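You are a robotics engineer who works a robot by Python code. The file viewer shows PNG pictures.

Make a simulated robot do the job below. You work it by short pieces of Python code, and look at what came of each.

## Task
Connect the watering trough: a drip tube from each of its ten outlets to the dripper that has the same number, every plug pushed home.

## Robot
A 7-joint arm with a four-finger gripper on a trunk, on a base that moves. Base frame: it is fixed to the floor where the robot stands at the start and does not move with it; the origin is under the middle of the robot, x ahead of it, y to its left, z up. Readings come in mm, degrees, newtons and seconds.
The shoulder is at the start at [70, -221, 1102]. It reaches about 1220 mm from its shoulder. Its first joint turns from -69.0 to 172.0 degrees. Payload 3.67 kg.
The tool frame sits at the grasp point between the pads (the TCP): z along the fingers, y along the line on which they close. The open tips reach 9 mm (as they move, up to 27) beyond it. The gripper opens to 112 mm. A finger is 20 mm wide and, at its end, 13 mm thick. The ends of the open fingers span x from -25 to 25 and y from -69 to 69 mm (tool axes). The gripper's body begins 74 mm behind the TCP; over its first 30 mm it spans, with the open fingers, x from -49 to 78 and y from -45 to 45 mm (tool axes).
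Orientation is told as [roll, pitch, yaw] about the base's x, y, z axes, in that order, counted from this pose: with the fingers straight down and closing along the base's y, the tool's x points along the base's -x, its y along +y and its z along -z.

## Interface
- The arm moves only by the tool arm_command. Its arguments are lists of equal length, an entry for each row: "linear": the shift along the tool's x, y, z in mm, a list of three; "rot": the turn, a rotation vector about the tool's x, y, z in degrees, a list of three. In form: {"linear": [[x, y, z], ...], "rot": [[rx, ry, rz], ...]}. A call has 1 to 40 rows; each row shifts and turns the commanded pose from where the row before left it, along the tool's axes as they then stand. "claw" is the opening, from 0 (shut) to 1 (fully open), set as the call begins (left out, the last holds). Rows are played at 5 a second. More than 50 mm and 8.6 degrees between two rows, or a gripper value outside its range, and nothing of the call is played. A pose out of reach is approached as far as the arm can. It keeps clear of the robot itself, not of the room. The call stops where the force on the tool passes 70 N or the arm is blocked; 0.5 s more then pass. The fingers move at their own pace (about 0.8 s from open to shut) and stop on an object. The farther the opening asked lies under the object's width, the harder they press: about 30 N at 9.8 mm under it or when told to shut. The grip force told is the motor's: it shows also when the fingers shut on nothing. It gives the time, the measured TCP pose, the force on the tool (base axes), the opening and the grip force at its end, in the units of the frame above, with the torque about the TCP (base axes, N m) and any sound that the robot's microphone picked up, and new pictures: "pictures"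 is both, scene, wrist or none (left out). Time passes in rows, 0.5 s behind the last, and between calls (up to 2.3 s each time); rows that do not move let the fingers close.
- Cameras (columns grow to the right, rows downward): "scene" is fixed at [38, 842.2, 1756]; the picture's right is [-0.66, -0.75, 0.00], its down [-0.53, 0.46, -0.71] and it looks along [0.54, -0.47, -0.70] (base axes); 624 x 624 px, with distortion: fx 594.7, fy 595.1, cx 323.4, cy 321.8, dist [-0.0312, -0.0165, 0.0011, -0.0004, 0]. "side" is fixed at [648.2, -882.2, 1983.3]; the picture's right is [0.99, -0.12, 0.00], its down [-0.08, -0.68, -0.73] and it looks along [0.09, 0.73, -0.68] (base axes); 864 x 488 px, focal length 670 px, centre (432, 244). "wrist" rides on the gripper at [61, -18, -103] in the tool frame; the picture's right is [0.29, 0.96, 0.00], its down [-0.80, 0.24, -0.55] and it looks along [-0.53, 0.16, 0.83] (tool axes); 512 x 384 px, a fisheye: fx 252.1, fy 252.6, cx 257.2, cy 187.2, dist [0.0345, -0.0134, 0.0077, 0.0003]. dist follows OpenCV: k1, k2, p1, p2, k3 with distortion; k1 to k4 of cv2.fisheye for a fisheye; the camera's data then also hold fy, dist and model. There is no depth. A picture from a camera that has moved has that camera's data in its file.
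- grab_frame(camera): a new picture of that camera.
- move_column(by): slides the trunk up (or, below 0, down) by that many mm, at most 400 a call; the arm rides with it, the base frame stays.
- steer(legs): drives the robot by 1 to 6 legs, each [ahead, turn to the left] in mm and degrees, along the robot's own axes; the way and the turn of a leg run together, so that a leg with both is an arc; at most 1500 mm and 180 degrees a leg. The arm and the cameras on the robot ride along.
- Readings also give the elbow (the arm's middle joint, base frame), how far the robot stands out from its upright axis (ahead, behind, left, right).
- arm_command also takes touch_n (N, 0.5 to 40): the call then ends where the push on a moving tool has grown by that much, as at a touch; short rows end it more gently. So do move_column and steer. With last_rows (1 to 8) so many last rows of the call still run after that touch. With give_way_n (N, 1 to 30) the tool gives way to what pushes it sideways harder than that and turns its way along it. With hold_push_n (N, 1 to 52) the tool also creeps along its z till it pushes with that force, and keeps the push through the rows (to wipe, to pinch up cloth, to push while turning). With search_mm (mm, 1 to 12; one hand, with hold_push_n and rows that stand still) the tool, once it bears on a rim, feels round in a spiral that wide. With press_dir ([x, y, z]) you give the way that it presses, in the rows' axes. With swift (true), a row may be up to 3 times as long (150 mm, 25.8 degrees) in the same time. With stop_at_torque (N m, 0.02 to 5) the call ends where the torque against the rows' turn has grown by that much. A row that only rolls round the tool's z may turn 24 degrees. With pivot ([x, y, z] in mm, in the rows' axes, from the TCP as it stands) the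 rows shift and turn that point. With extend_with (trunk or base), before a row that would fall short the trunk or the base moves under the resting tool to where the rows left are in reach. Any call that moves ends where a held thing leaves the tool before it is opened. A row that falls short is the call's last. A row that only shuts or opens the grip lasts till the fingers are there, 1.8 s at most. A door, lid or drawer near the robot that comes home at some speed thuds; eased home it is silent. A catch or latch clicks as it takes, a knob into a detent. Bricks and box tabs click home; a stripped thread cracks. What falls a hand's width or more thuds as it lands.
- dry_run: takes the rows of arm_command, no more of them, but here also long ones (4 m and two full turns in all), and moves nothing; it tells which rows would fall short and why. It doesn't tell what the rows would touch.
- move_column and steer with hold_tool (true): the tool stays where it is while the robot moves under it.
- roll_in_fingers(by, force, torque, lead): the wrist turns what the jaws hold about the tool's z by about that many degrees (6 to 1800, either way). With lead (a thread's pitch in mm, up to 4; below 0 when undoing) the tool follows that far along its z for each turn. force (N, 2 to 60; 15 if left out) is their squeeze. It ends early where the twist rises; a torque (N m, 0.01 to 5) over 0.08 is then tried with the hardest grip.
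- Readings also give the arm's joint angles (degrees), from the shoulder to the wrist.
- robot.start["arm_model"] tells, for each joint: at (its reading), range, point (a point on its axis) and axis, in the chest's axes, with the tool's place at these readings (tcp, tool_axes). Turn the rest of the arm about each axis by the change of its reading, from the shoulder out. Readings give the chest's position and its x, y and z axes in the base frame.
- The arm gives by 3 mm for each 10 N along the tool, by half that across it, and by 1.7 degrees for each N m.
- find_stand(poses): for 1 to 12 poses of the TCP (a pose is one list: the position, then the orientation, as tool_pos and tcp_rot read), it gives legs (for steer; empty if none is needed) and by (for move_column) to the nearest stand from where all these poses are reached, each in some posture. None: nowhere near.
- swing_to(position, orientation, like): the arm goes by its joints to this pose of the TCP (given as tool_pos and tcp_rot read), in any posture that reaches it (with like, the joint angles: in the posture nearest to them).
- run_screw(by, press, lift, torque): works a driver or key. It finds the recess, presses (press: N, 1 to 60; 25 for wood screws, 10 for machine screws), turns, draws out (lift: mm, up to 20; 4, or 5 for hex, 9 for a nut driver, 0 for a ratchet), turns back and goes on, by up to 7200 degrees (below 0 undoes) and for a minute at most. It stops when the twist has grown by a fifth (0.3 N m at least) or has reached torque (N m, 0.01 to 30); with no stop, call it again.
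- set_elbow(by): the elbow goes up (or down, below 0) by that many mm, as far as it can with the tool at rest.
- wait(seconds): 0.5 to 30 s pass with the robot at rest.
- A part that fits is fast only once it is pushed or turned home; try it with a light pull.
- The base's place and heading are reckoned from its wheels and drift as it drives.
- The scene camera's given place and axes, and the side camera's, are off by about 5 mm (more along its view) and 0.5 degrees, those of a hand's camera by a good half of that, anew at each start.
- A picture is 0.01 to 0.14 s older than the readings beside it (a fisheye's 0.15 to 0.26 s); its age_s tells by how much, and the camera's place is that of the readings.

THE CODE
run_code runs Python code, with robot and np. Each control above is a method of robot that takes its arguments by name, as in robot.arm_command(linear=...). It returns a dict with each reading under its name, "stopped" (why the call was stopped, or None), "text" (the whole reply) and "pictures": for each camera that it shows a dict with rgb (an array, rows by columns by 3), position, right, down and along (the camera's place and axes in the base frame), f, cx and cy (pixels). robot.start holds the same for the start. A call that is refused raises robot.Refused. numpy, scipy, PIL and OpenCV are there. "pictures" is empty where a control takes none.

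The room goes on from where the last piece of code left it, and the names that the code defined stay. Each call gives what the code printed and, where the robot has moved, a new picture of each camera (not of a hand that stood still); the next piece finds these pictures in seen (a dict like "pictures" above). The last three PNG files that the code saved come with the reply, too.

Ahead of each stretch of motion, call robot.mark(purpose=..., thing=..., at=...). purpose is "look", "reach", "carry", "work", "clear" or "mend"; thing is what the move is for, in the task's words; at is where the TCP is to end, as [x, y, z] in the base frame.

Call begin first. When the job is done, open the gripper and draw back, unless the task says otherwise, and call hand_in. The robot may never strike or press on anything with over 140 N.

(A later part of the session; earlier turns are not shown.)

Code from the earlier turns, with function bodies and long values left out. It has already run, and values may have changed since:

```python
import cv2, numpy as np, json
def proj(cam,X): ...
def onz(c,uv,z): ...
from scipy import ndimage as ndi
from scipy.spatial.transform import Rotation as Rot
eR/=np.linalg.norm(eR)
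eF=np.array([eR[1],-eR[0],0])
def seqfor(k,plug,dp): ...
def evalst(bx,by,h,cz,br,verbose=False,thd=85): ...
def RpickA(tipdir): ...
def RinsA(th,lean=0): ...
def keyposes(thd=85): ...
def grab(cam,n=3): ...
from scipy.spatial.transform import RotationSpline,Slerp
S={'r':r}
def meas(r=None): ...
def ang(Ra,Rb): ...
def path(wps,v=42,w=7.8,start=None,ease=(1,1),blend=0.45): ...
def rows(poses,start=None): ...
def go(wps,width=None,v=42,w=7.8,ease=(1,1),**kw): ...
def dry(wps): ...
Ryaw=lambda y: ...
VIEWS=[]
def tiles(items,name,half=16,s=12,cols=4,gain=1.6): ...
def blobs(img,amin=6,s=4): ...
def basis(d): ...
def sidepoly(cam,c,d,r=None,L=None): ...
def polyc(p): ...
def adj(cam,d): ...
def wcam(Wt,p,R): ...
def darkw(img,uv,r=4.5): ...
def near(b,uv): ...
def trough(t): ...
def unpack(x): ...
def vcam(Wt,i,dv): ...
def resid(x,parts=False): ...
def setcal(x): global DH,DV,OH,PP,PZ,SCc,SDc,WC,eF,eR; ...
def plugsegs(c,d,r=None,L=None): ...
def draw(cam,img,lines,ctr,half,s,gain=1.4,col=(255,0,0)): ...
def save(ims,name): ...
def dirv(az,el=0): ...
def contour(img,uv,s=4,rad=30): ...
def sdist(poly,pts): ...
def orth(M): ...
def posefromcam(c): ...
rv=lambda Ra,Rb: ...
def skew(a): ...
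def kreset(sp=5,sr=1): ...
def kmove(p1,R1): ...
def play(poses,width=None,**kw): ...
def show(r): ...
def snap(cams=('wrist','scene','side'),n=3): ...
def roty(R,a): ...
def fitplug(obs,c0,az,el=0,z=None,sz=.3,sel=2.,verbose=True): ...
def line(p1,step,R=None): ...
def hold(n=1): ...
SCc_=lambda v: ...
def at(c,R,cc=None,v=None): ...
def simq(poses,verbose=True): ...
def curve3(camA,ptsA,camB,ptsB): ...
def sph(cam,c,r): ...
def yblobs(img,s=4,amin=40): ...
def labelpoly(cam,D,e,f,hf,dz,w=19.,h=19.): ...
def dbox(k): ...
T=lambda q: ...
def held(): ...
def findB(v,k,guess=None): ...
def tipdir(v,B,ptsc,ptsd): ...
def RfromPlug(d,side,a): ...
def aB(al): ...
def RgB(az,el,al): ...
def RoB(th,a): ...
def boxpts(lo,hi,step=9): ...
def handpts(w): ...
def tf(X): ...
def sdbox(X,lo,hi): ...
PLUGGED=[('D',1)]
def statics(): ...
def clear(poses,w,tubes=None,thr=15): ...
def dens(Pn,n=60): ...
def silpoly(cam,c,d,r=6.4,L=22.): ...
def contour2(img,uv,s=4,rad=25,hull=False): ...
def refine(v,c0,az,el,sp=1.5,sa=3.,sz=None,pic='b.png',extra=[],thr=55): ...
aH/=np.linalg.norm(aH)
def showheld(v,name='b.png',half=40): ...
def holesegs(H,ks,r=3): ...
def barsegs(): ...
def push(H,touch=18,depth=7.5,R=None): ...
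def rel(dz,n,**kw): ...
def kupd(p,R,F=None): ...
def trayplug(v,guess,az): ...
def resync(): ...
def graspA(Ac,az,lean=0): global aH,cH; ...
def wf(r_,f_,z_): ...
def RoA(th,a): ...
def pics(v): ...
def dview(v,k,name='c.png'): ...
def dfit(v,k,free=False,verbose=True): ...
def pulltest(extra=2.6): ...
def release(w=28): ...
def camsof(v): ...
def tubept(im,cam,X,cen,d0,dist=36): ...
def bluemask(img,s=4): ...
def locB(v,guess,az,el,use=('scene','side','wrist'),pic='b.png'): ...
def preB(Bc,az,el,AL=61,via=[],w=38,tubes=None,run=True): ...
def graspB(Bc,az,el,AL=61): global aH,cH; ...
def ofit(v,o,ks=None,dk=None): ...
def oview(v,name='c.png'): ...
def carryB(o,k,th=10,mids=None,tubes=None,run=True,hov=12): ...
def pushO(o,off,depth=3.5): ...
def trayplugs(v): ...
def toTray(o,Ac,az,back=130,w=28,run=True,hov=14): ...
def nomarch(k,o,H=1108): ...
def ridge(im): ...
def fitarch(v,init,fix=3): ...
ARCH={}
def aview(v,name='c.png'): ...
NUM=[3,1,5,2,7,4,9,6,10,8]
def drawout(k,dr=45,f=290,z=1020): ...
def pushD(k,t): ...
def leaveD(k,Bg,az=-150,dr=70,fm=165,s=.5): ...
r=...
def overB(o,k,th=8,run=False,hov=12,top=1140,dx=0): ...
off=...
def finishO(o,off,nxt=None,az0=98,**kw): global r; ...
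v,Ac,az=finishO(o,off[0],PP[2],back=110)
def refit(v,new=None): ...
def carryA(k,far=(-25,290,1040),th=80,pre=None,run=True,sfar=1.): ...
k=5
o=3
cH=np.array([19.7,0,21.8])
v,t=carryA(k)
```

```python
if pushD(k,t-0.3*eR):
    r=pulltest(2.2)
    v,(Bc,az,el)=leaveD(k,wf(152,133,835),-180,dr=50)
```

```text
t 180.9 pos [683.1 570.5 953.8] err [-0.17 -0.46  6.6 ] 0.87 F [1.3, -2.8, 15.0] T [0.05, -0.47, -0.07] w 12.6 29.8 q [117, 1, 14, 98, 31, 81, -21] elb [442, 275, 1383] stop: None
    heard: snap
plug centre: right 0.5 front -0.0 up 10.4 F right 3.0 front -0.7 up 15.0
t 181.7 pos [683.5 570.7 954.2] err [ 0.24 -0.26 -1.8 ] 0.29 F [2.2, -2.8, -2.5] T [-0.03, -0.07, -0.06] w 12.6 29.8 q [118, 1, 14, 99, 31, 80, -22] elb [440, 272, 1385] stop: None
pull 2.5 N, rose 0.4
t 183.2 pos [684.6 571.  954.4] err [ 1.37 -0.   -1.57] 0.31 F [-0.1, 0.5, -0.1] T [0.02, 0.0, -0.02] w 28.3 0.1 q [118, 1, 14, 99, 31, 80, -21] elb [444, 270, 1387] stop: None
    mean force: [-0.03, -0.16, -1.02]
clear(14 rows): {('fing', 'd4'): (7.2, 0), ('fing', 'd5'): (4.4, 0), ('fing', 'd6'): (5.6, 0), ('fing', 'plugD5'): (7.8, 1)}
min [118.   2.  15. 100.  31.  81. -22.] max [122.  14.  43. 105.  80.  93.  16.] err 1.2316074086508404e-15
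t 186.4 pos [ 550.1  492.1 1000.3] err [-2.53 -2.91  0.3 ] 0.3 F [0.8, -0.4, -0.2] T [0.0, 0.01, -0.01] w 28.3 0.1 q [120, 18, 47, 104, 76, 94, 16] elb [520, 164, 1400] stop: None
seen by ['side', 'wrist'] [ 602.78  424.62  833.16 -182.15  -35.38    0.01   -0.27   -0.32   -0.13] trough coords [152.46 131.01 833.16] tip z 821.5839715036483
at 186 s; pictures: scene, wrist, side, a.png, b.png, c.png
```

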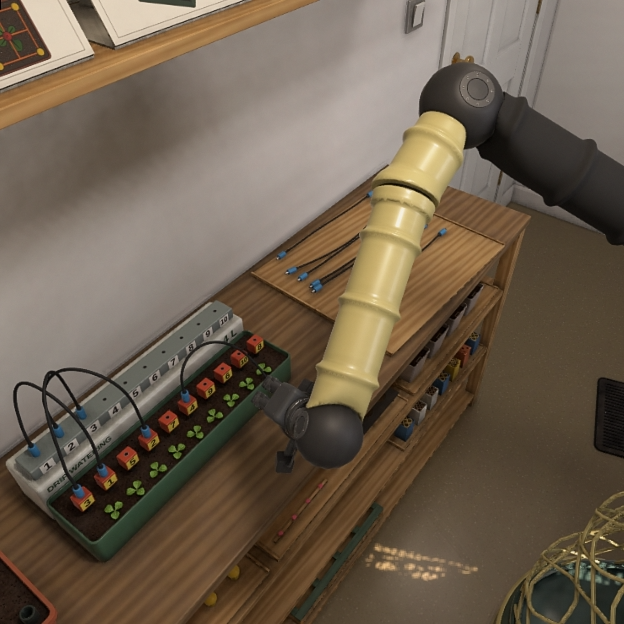

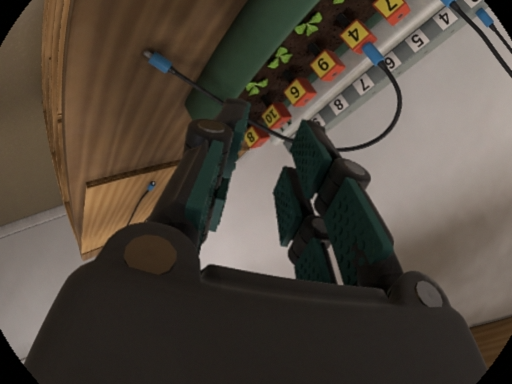

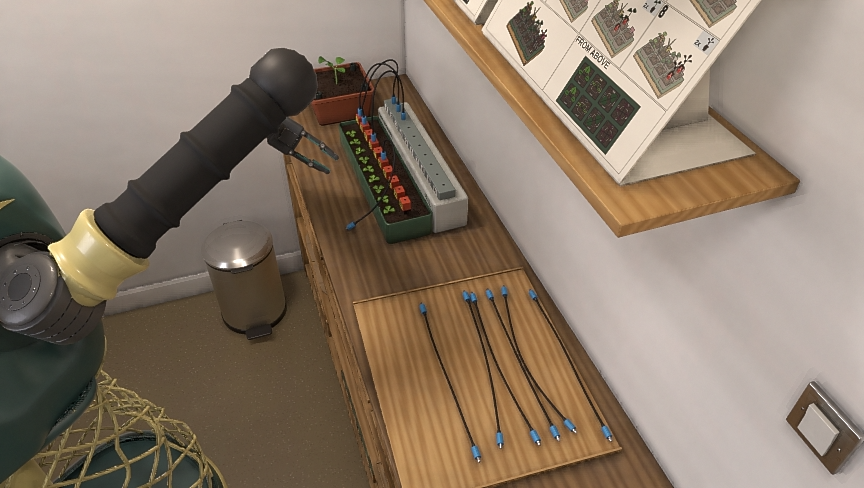

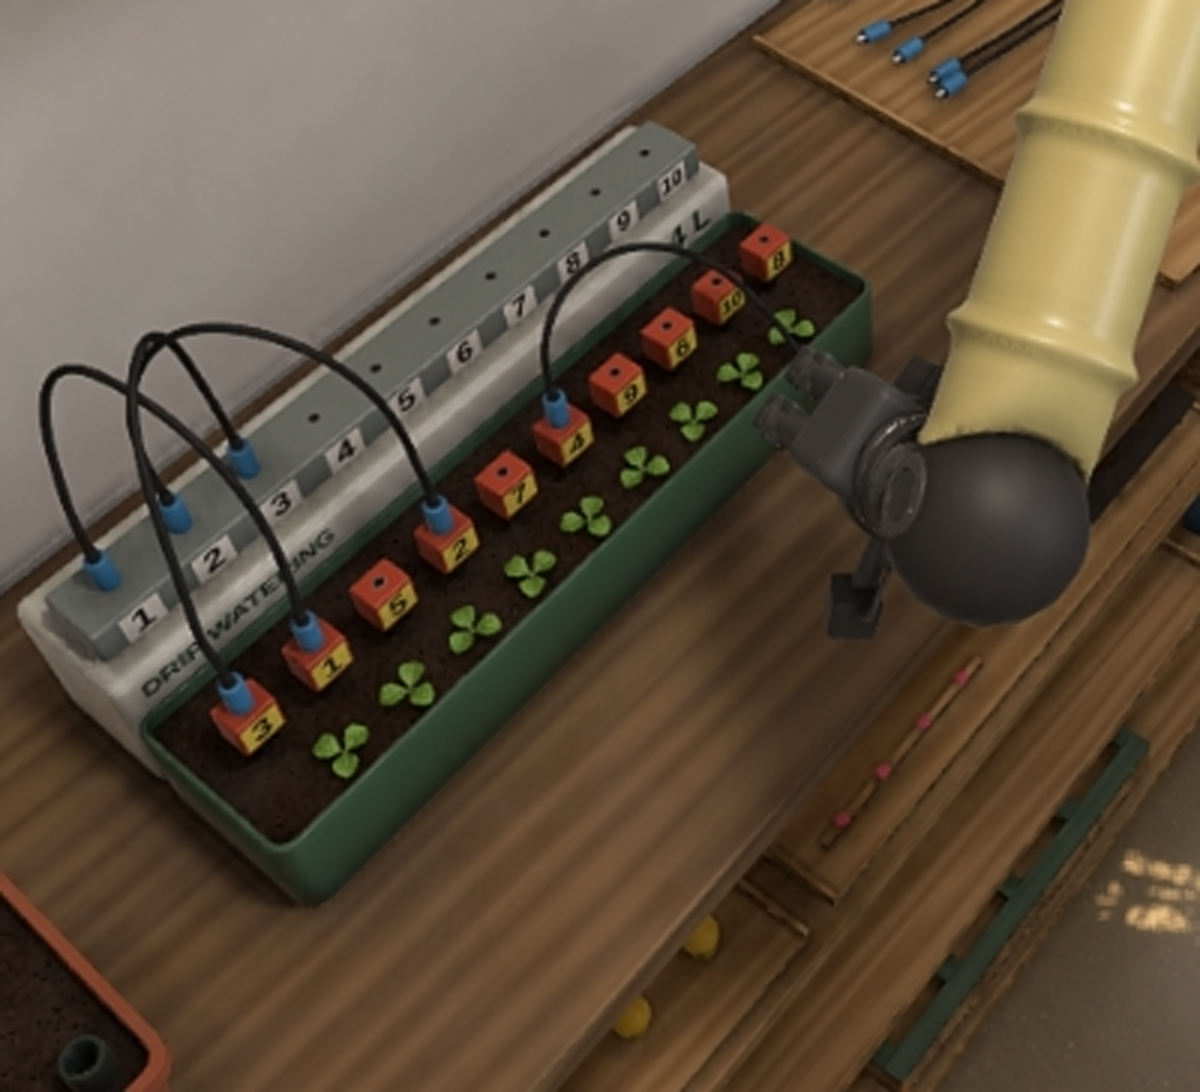

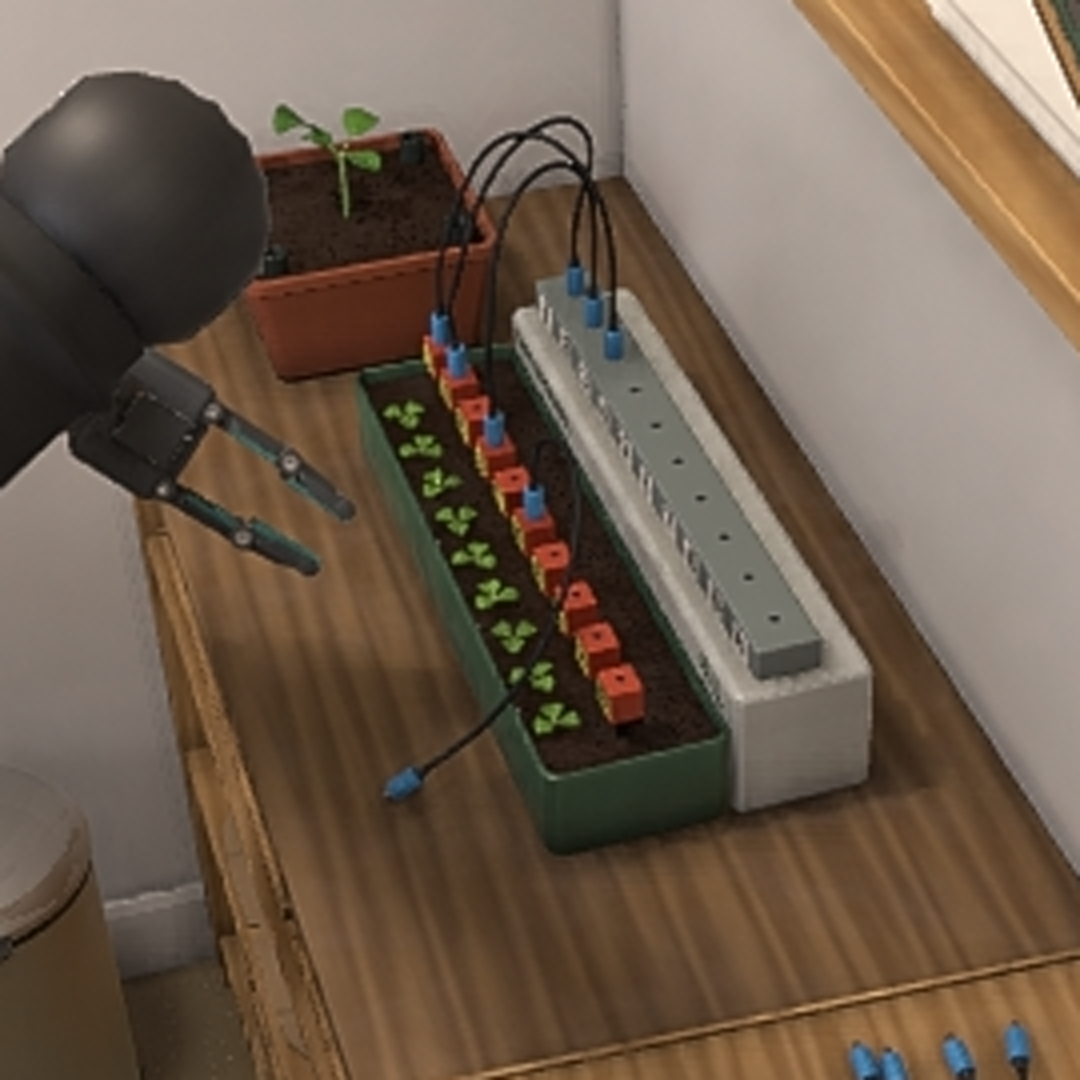

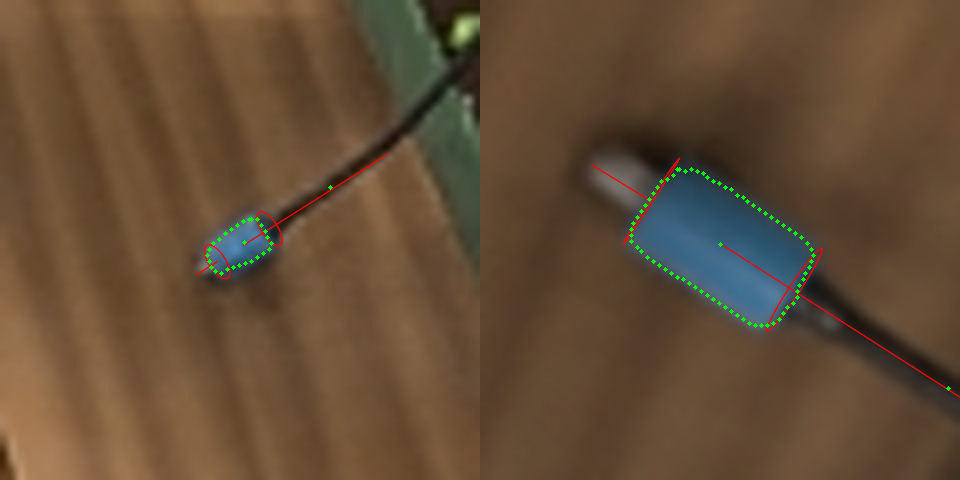

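```python
v,out=preB(Bc,az,el,tubes=ARCH)
if np.linalg.norm(out[0]-Bc)<4: graspB(*out)
```

```text
clear(20 rows): {('fing', 'table'): (7.5, 20)}
min [114.  17.  45.  98.  78.  61.  18.] max [120.  39.  46. 104. 103.  94. 103.] err 1.5158245029548805e-15
t 190.9 pos [618.6 421.2 872.2] err [-0.62 -2.8   1.68] 0.16 F [-0.5, 0.2, 0.4] T [-0.01, 0.0, -0.03] w 37.4 0.1 q [106, 44, 58, 100, 92, 70, 104] elb [629, -24, 1269] stop: None
refined [ 604.22  425.76  832.87 -182.12  -36.18   -0.34] shift [ 1.44  1.14 -0.29] res 0.15
in tool [-19.15  -2.16  36.6 ] [-0.87 -0.    0.5 ]
t 191.8 pos [621.2 425.5 859.9] err [-0.56  0.39  2.34] 0.12 F [-0.7, 0.1, -0.1] T [-0.01, -0.02, 0.03] w 24.7 0.0 q [105, 43, 58, 100, 90, 69, 104] elb [629, -19, 1263] stop: None
refined [ 604.14  426.46  832.76 -182.42  -36.56   -0.61] shift [-0.08  0.7  -0.11] res 0.23
in tool [-20.8   -0.3   22.83] [-0.87 -0.    0.49]
t 192.6 pos [620.8 425.3 859.7] err [-1.1  -0.23  1.68] 0.41 F [-0.8, -0.4, 0.3] T [-0.02, -0.01, 0.03] w 13.1 29.7 q [105, 43, 58, 100, 90, 68, 104] elb [629, -19, 1263] stop: None
    mean force: [-0.26, 0.15, -0.12]
at 193 s; pictures: scene, wrist, side, b.png, c.png
```

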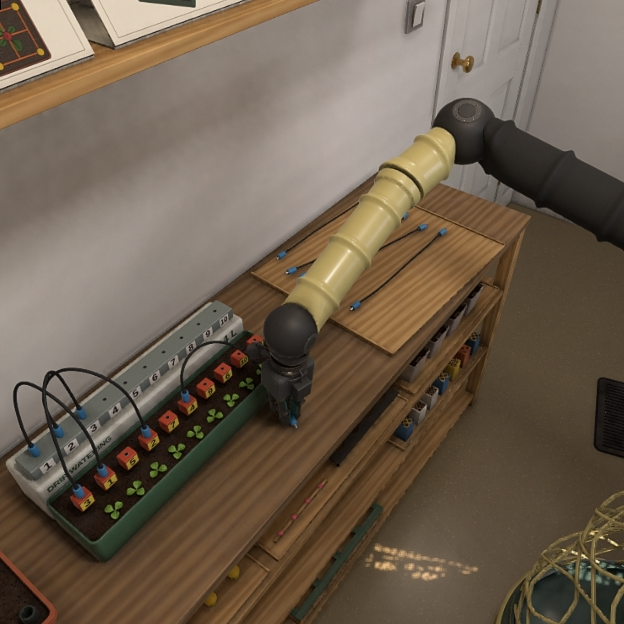

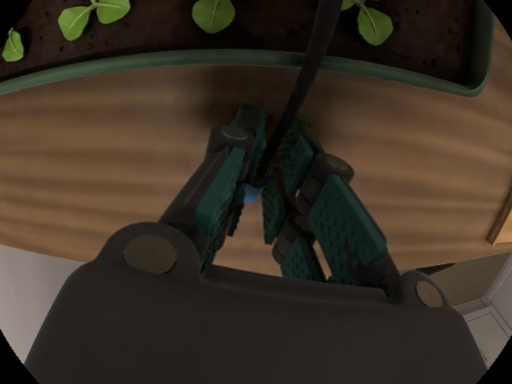

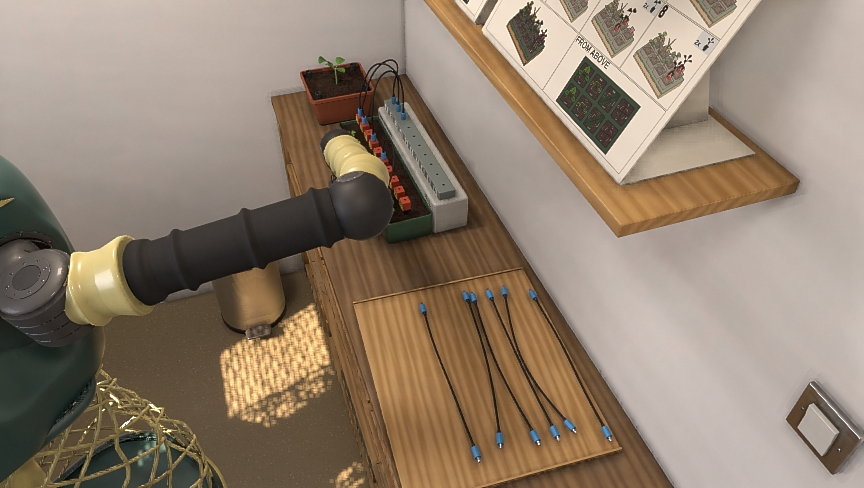

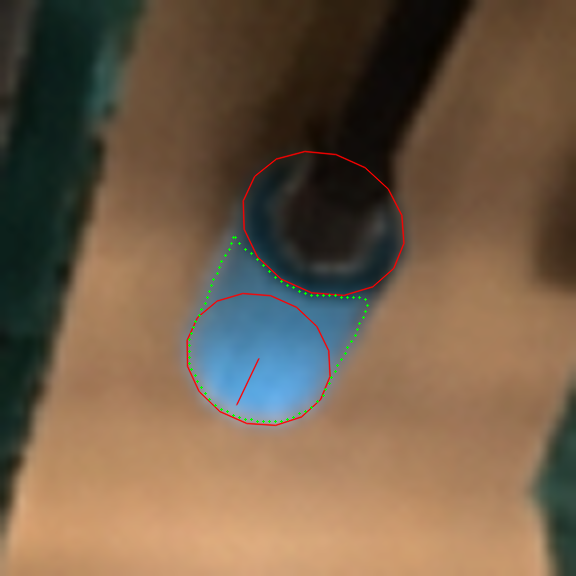

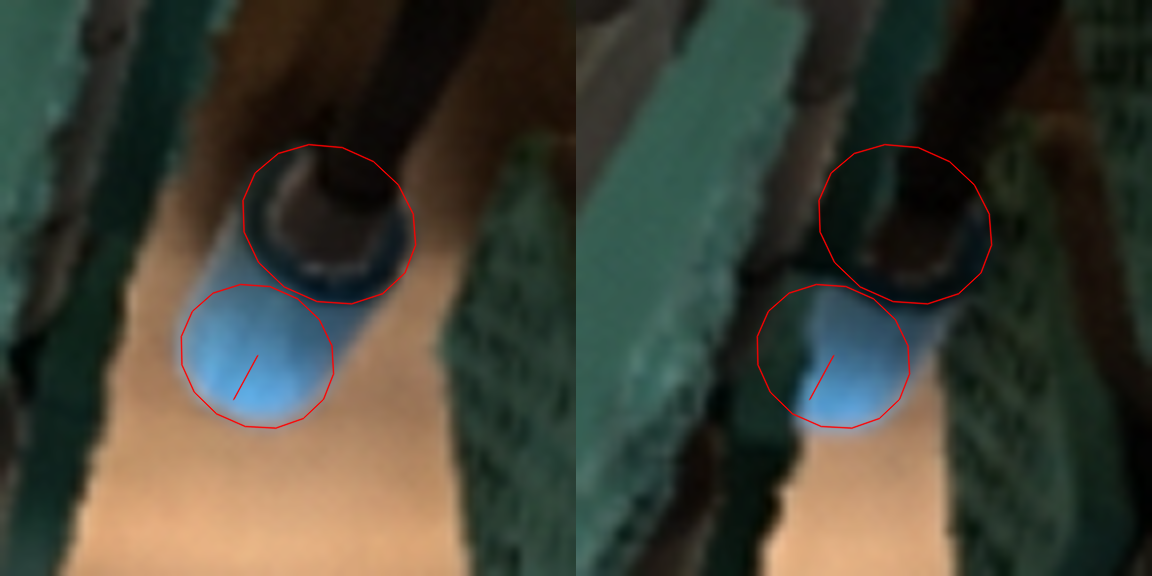

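```python
v,RO=carryB(o,k,tubes=ARCH);off=ofit(v,o)
```

```text
clear(24 rows): {('fing', 'table'): (7.8, 0), ('fing', 'bar'): (5.3, 24)}
min [ 85.  40.  58.  66.  81.  28. -37.] max [114.  56.  91. 103. 121.  72. 104.] err 1.5158245029548805e-15
t 198.0 pos [ 787.1  667.9 1005. ] err [ 0.51 -1.36  1.91] 0.22 F [0.0, -0.1, 0.6] T [0.0, 0.0, 0.0] w 13.1 29.6 q [87, 40, 88, 67, 122, 30, -38] elb [629, 24, 1151] stop: None
O 4 pix [243.38 251.36] offset right 0.19 front -0.74
at 198 s; pictures: scene, wrist, side, a.png, b.png, c.png
```

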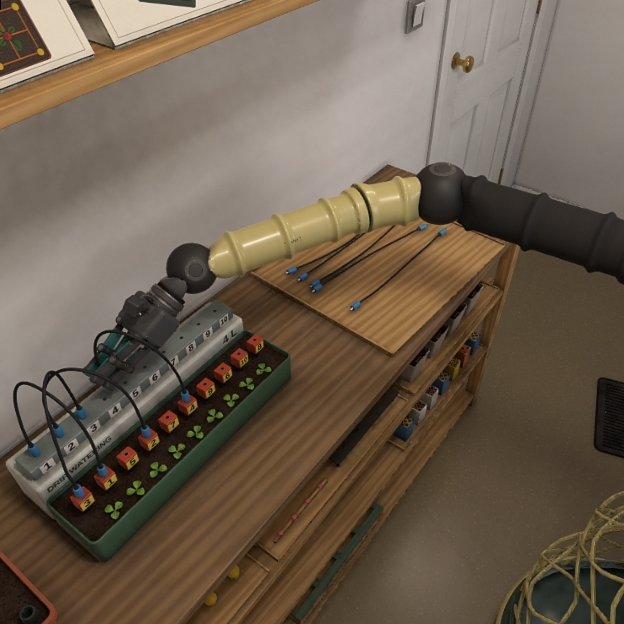

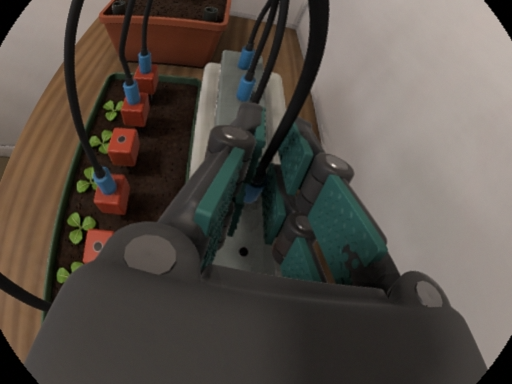

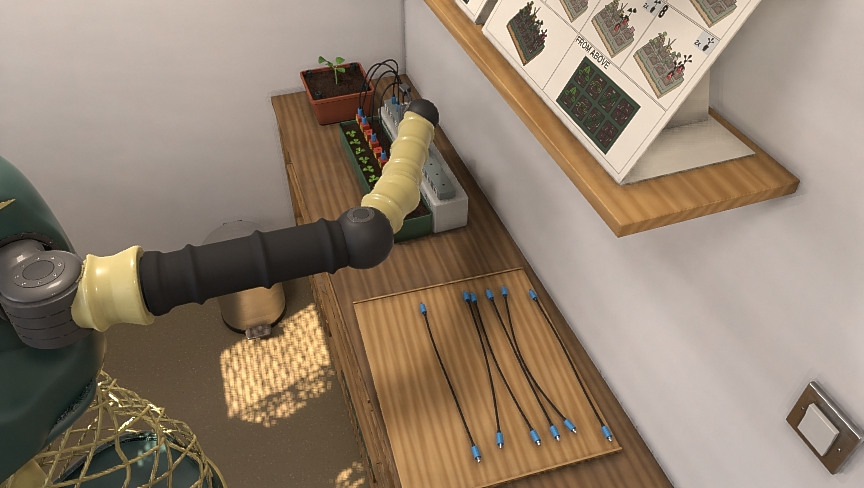

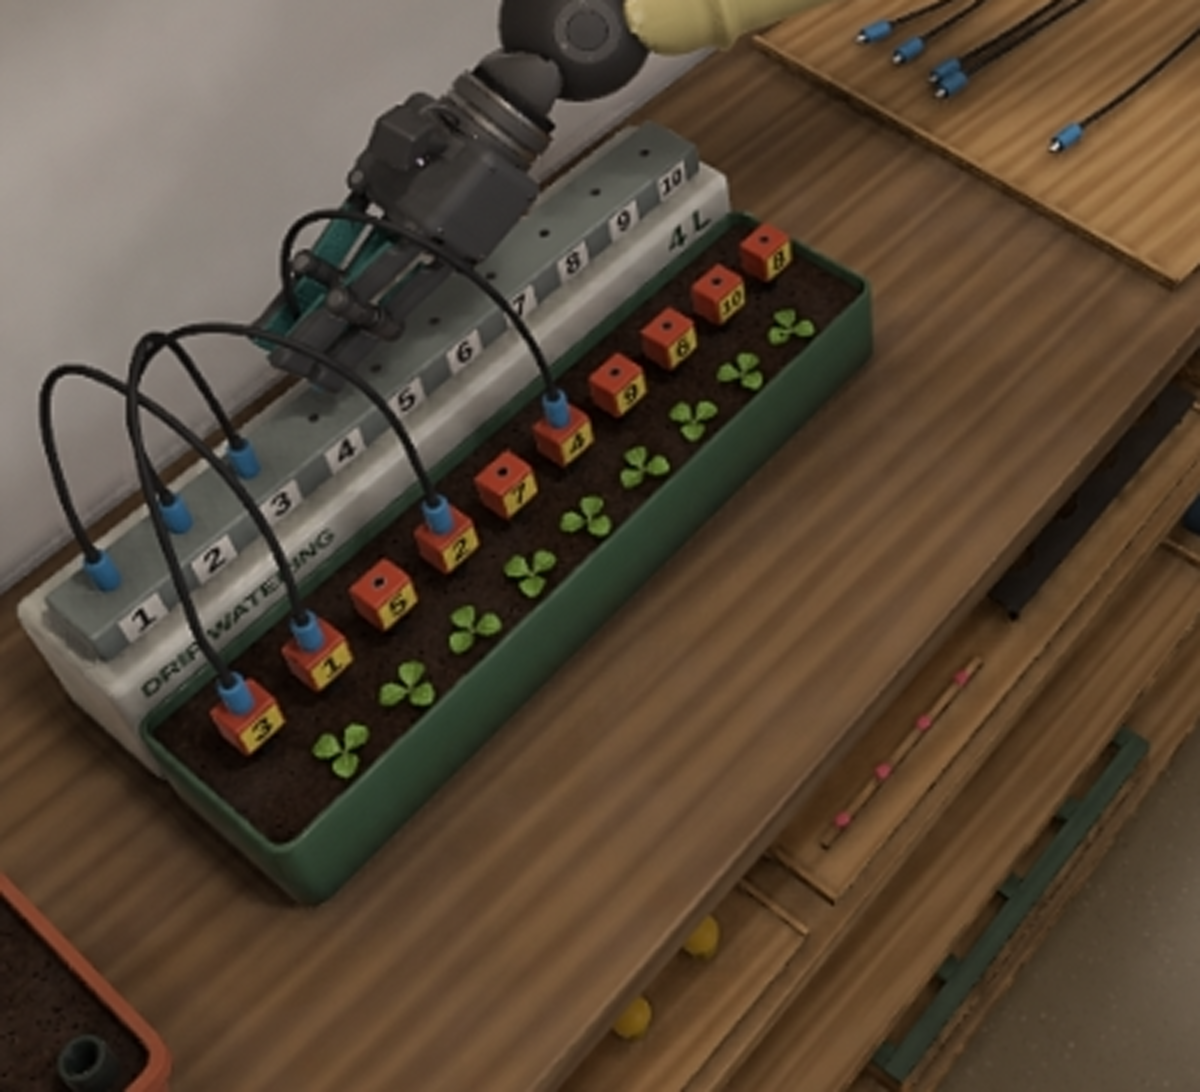

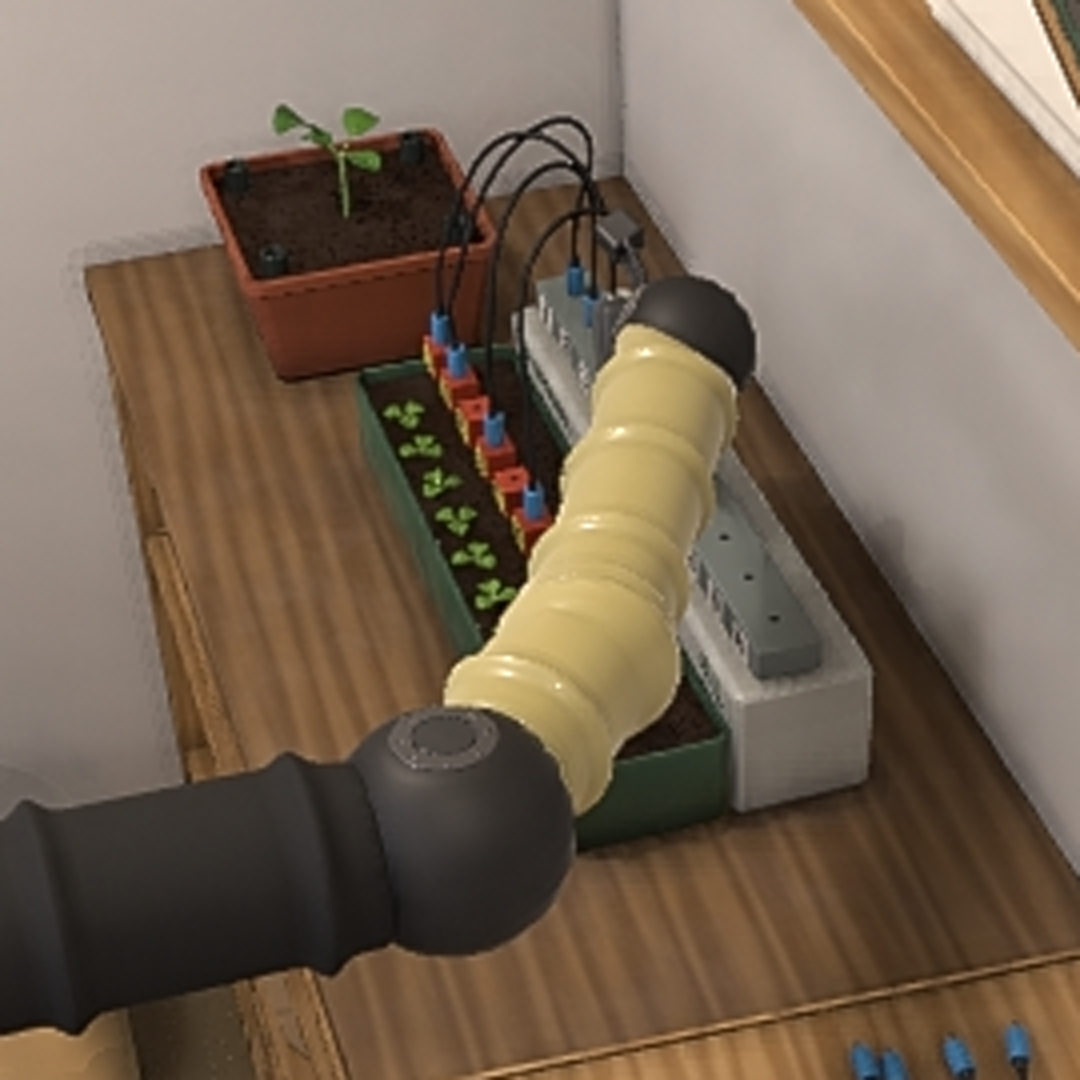

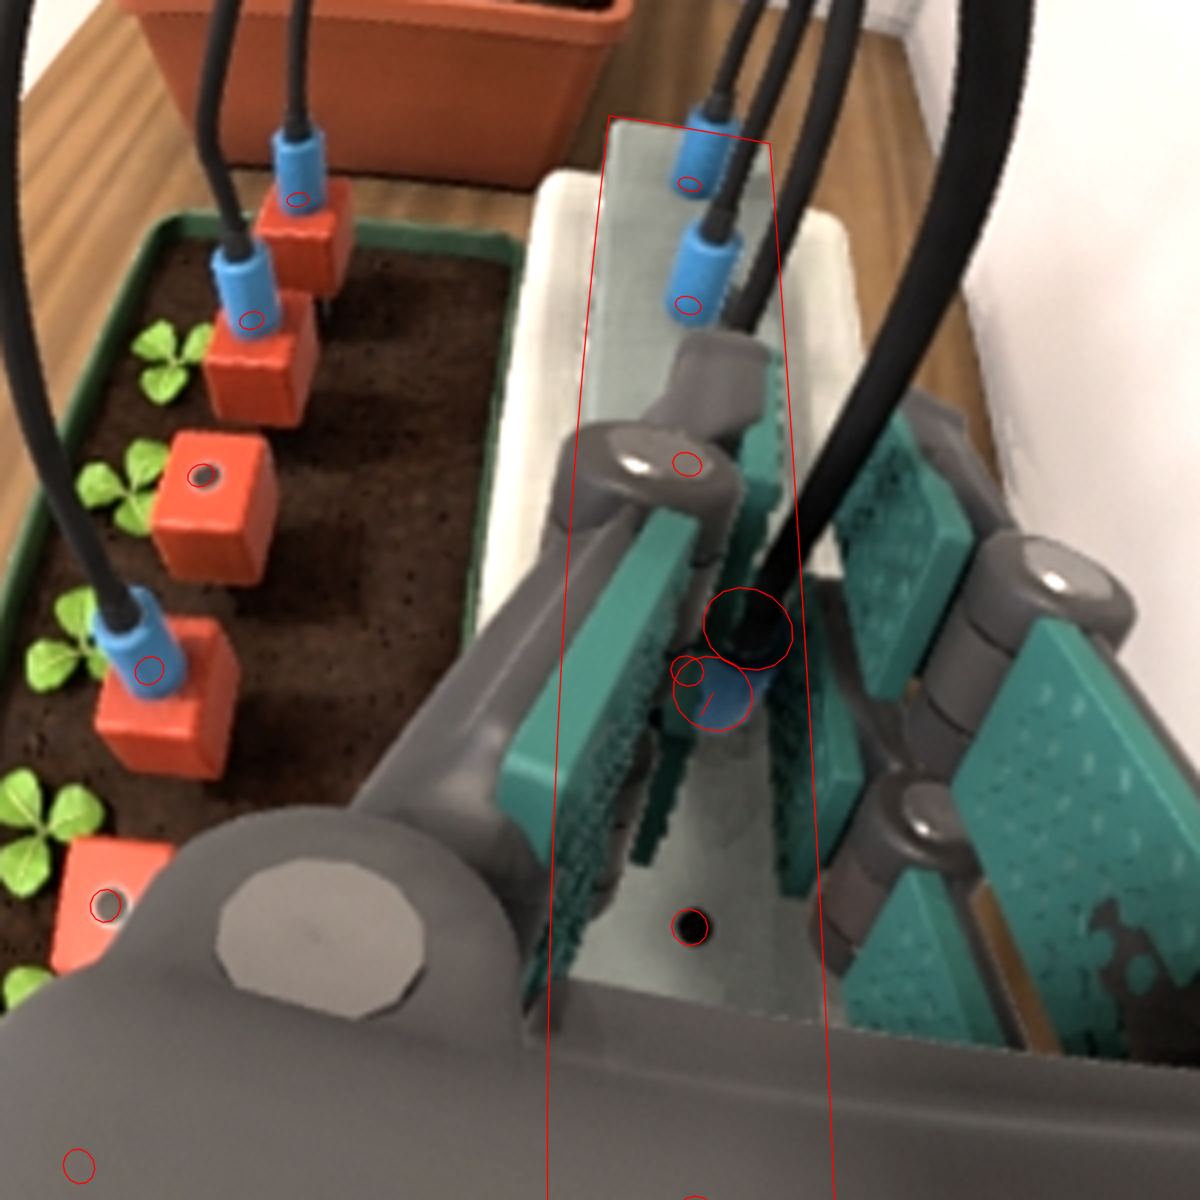

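```python
v,Ac,az=finishO(o,off[0],PP[3],az0=97)
refit(v,(5,3))
```

```text
plug [751.38 113.38 833.89  97.25  -0.01] res 0.3 60
t 201.2 pos [783.9 681.3 986. ] err [-0.89  0.37  8.41] 0.55 F [1.6, 0.6, 13.7] T [0.11, -0.06, 0.02] w 13.1 29.7 q [85, 38, 89, 65, 122, 29, -39] elb [625, 38, 1135] stop: None
    heard: snap
plug centre: right -0.8 front 0.7 up 12.0 F right -0.2 front -1.7 up 13.7
t 202.0 pos [784.1 681.8 986.1] err [-0.68  0.87 -2.9 ] 0.2 F [0.3, -1.0, -5.0] T [-0.07, 0.02, 0.03] w 13.1 29.7 q [86, 38, 88, 65, 122, 30, -39] elb [626, 39, 1140] stop: None
pull 5.0 N, rose 0.1
t 203.7 pos [783.6 681.6 986.5] err [-1.16  0.63 -2.49] 0.15 F [-0.4, 0.2, -0.1] T [0.01, -0.01, 0.03] w 27.9 0.1 q [86, 38, 89, 65, 122, 30, -39] elb [624, 40, 1137] stop: None
    mean force: [0.29, -0.1, -0.12]
clear(20 rows): {('fing', 'bar'): (6.7, 0), ('fing', 'plugO3'): (6.7, 1)}
min [ 86.  39.  65.  66.  89.  30. -38.] max [107.  82.  89. 106. 121.  84. -22.] err 1.3263464400855204e-15
t 208.1 pos [757.4  92.9 873.4] err [ 3.5  -0.64  3.2 ] 0.25 F [-0.1, -0.2, -0.4] T [0.06, -0.01, -0.03] w 27.9 0.0 q [107, 81, 63, 105, 90, 79, -26] elb [571, -341, 1186] stop: None
refined [750.26 113.48 834.68  95.88  -0.34  -0.07] shift [-1.12  0.1   0.08] res 0.2
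in tool [20.87 -4.38 37.64]
at 208 s; pictures: scene, wrist, side, a.png, b.png, c.png
```

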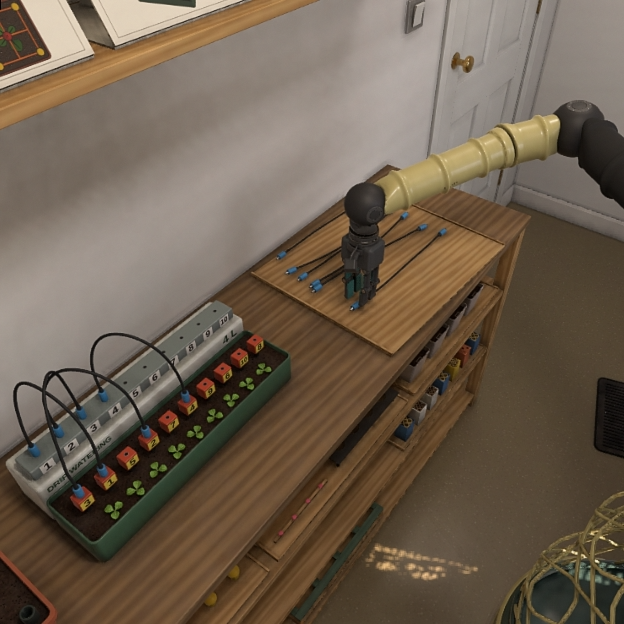

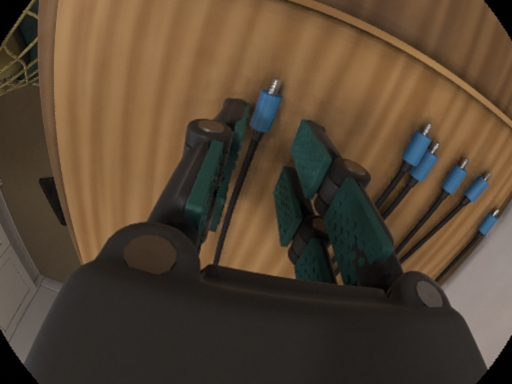

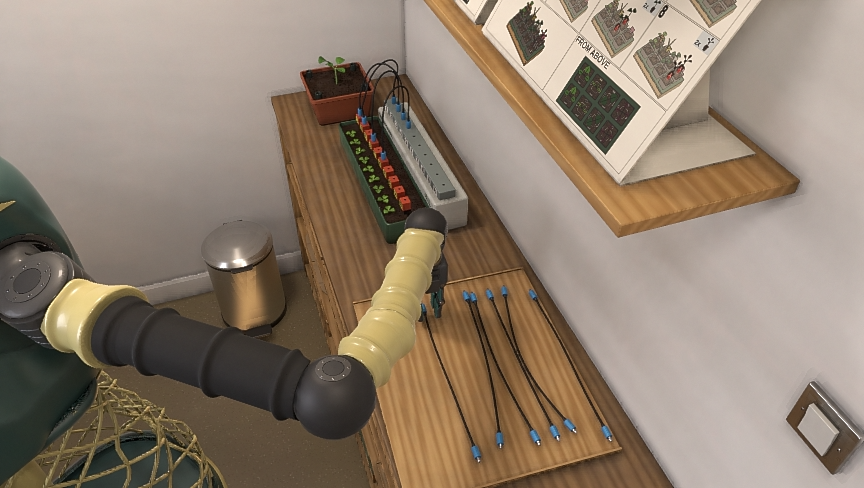

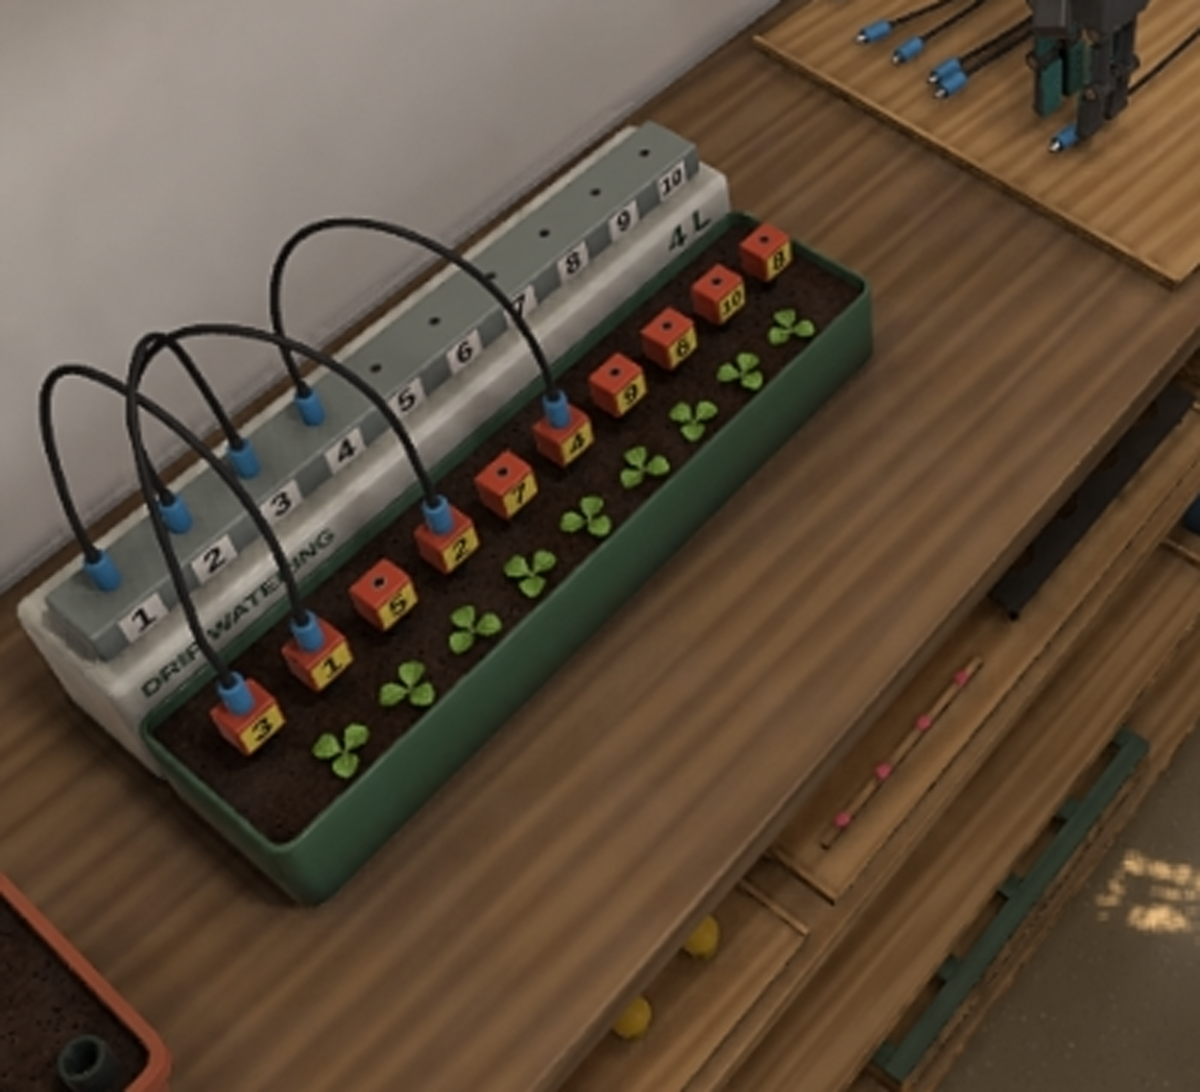

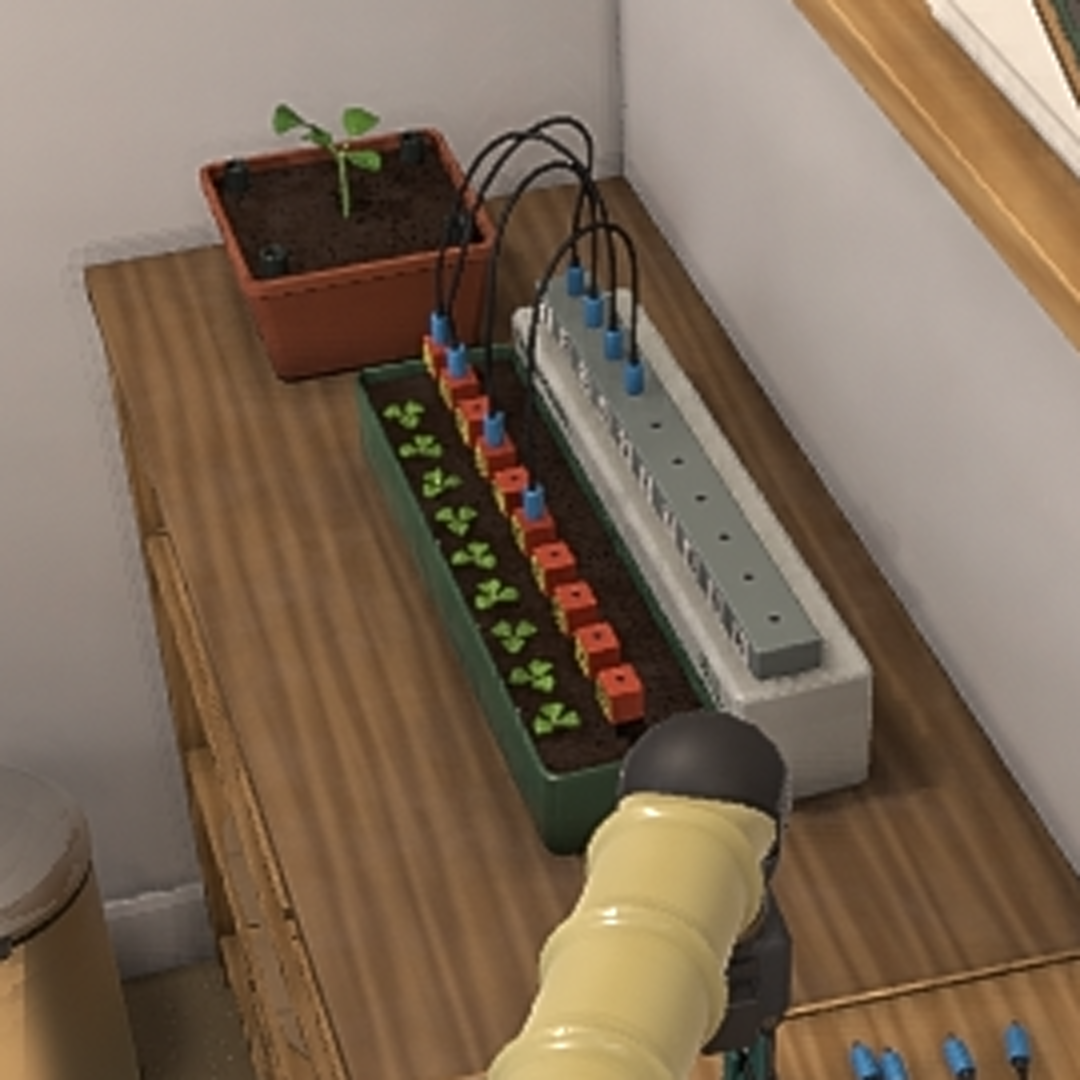

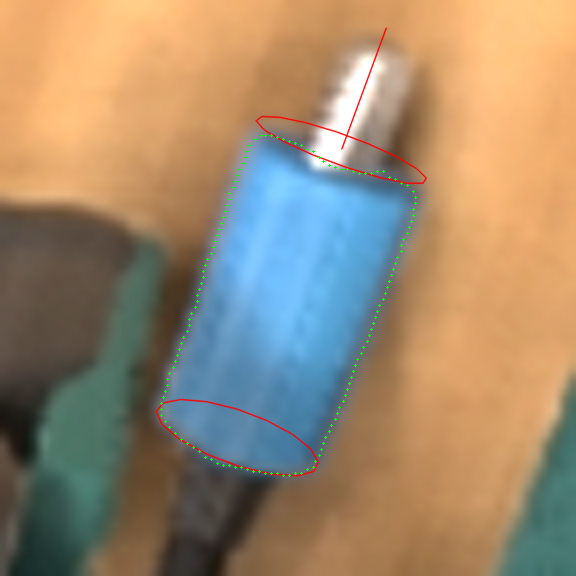

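```python
def heldA(v):
    # centre of the held plug along the tool's x, from its front edge in the hand picture
    m=bluemask(v['wrist']['rgb']);best=None
    xs=np.arange(24,37,.1);uv=proj(WC,np.c_[xs,np.full(len(xs),-0.5),np.full(len(xs),cH[2]-6.2)])
    a=ndi.map_coordinates(m.astype(float),((uv+.5)*4-.5).T[::-1],order=1);i=np.argmax(a<.5);return xs[i]-11.2
graspA(Ac,az);print(heldA(VIEWS[-1]),cH)
if abs(heldA(VIEWS[-1])-cH[0])<2.5: cH[0]=heldA(VIEWS[-1])
k=2;o=4
v,t=carryA(k,far=(-10,285,1035),th=83,pre=[(wf(310,175,960),.3)])
```

```text
t 209.4 pos [751.4  92.9 856.6] err [-0.91 -0.68  0.4 ] 0.18 F [0.5, -0.2, -0.2] T [-0.03, 0.02, 0.05] w 27.9 0.0 q [106, 81, 62, 106, 89, 77, -24] elb [574, -342, 1183] stop: None
refined [750.71 113.95 834.76  96.06  -0.2   -0.  ] shift [0.45 0.48 0.16] res 0.24
in tool [20.23  0.58 21.64] [ 1. -0.  0.]
t 210.0 pos [752.4  92.8 857.9] err [ 0.19 -0.96  1.5 ] 0.22 F [-0.2, 0.4, -1.0] T [-0.03, -0.02, -0.02] w 13.0 29.9 q [106, 81, 62, 106, 89, 77, -24] elb [574, -342, 1183] stop: None
    mean force: [-0.1, 0.05, 0.09]
20.200000000000106 [20.23  0.   21.64]
clear(34 rows): {('fing', 'table'): (8.9, 0)}
min [106. -11.  29.  81.  34.  78. -41.] max [126.  81.  64. 126.  90. 101.  -6.] err 1.2316074086508404e-15
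every row is in reach
t 217.3 pos [654.7 707.8 972. ] err [ 1.34  1.17 -0.1 ] 0.22 F [-0.3, -0.6, 0.1] T [0.01, -0.01, 0.02] w 13.0 29.8 q [112, -4, 23, 80, 40, 77, -36] elb [411, 318, 1336] stop: None
labels [0, 1, 2, 3, 4] offset right 0.23 front -0.87 up 0.72 [ 0.21  0.01  0.05  0.16 -0.01] res 0.13
B? [array([ 38., 143., 835.])]
at 217 s; pictures: scene, wrist, side, a.png, b.png, c.png
```

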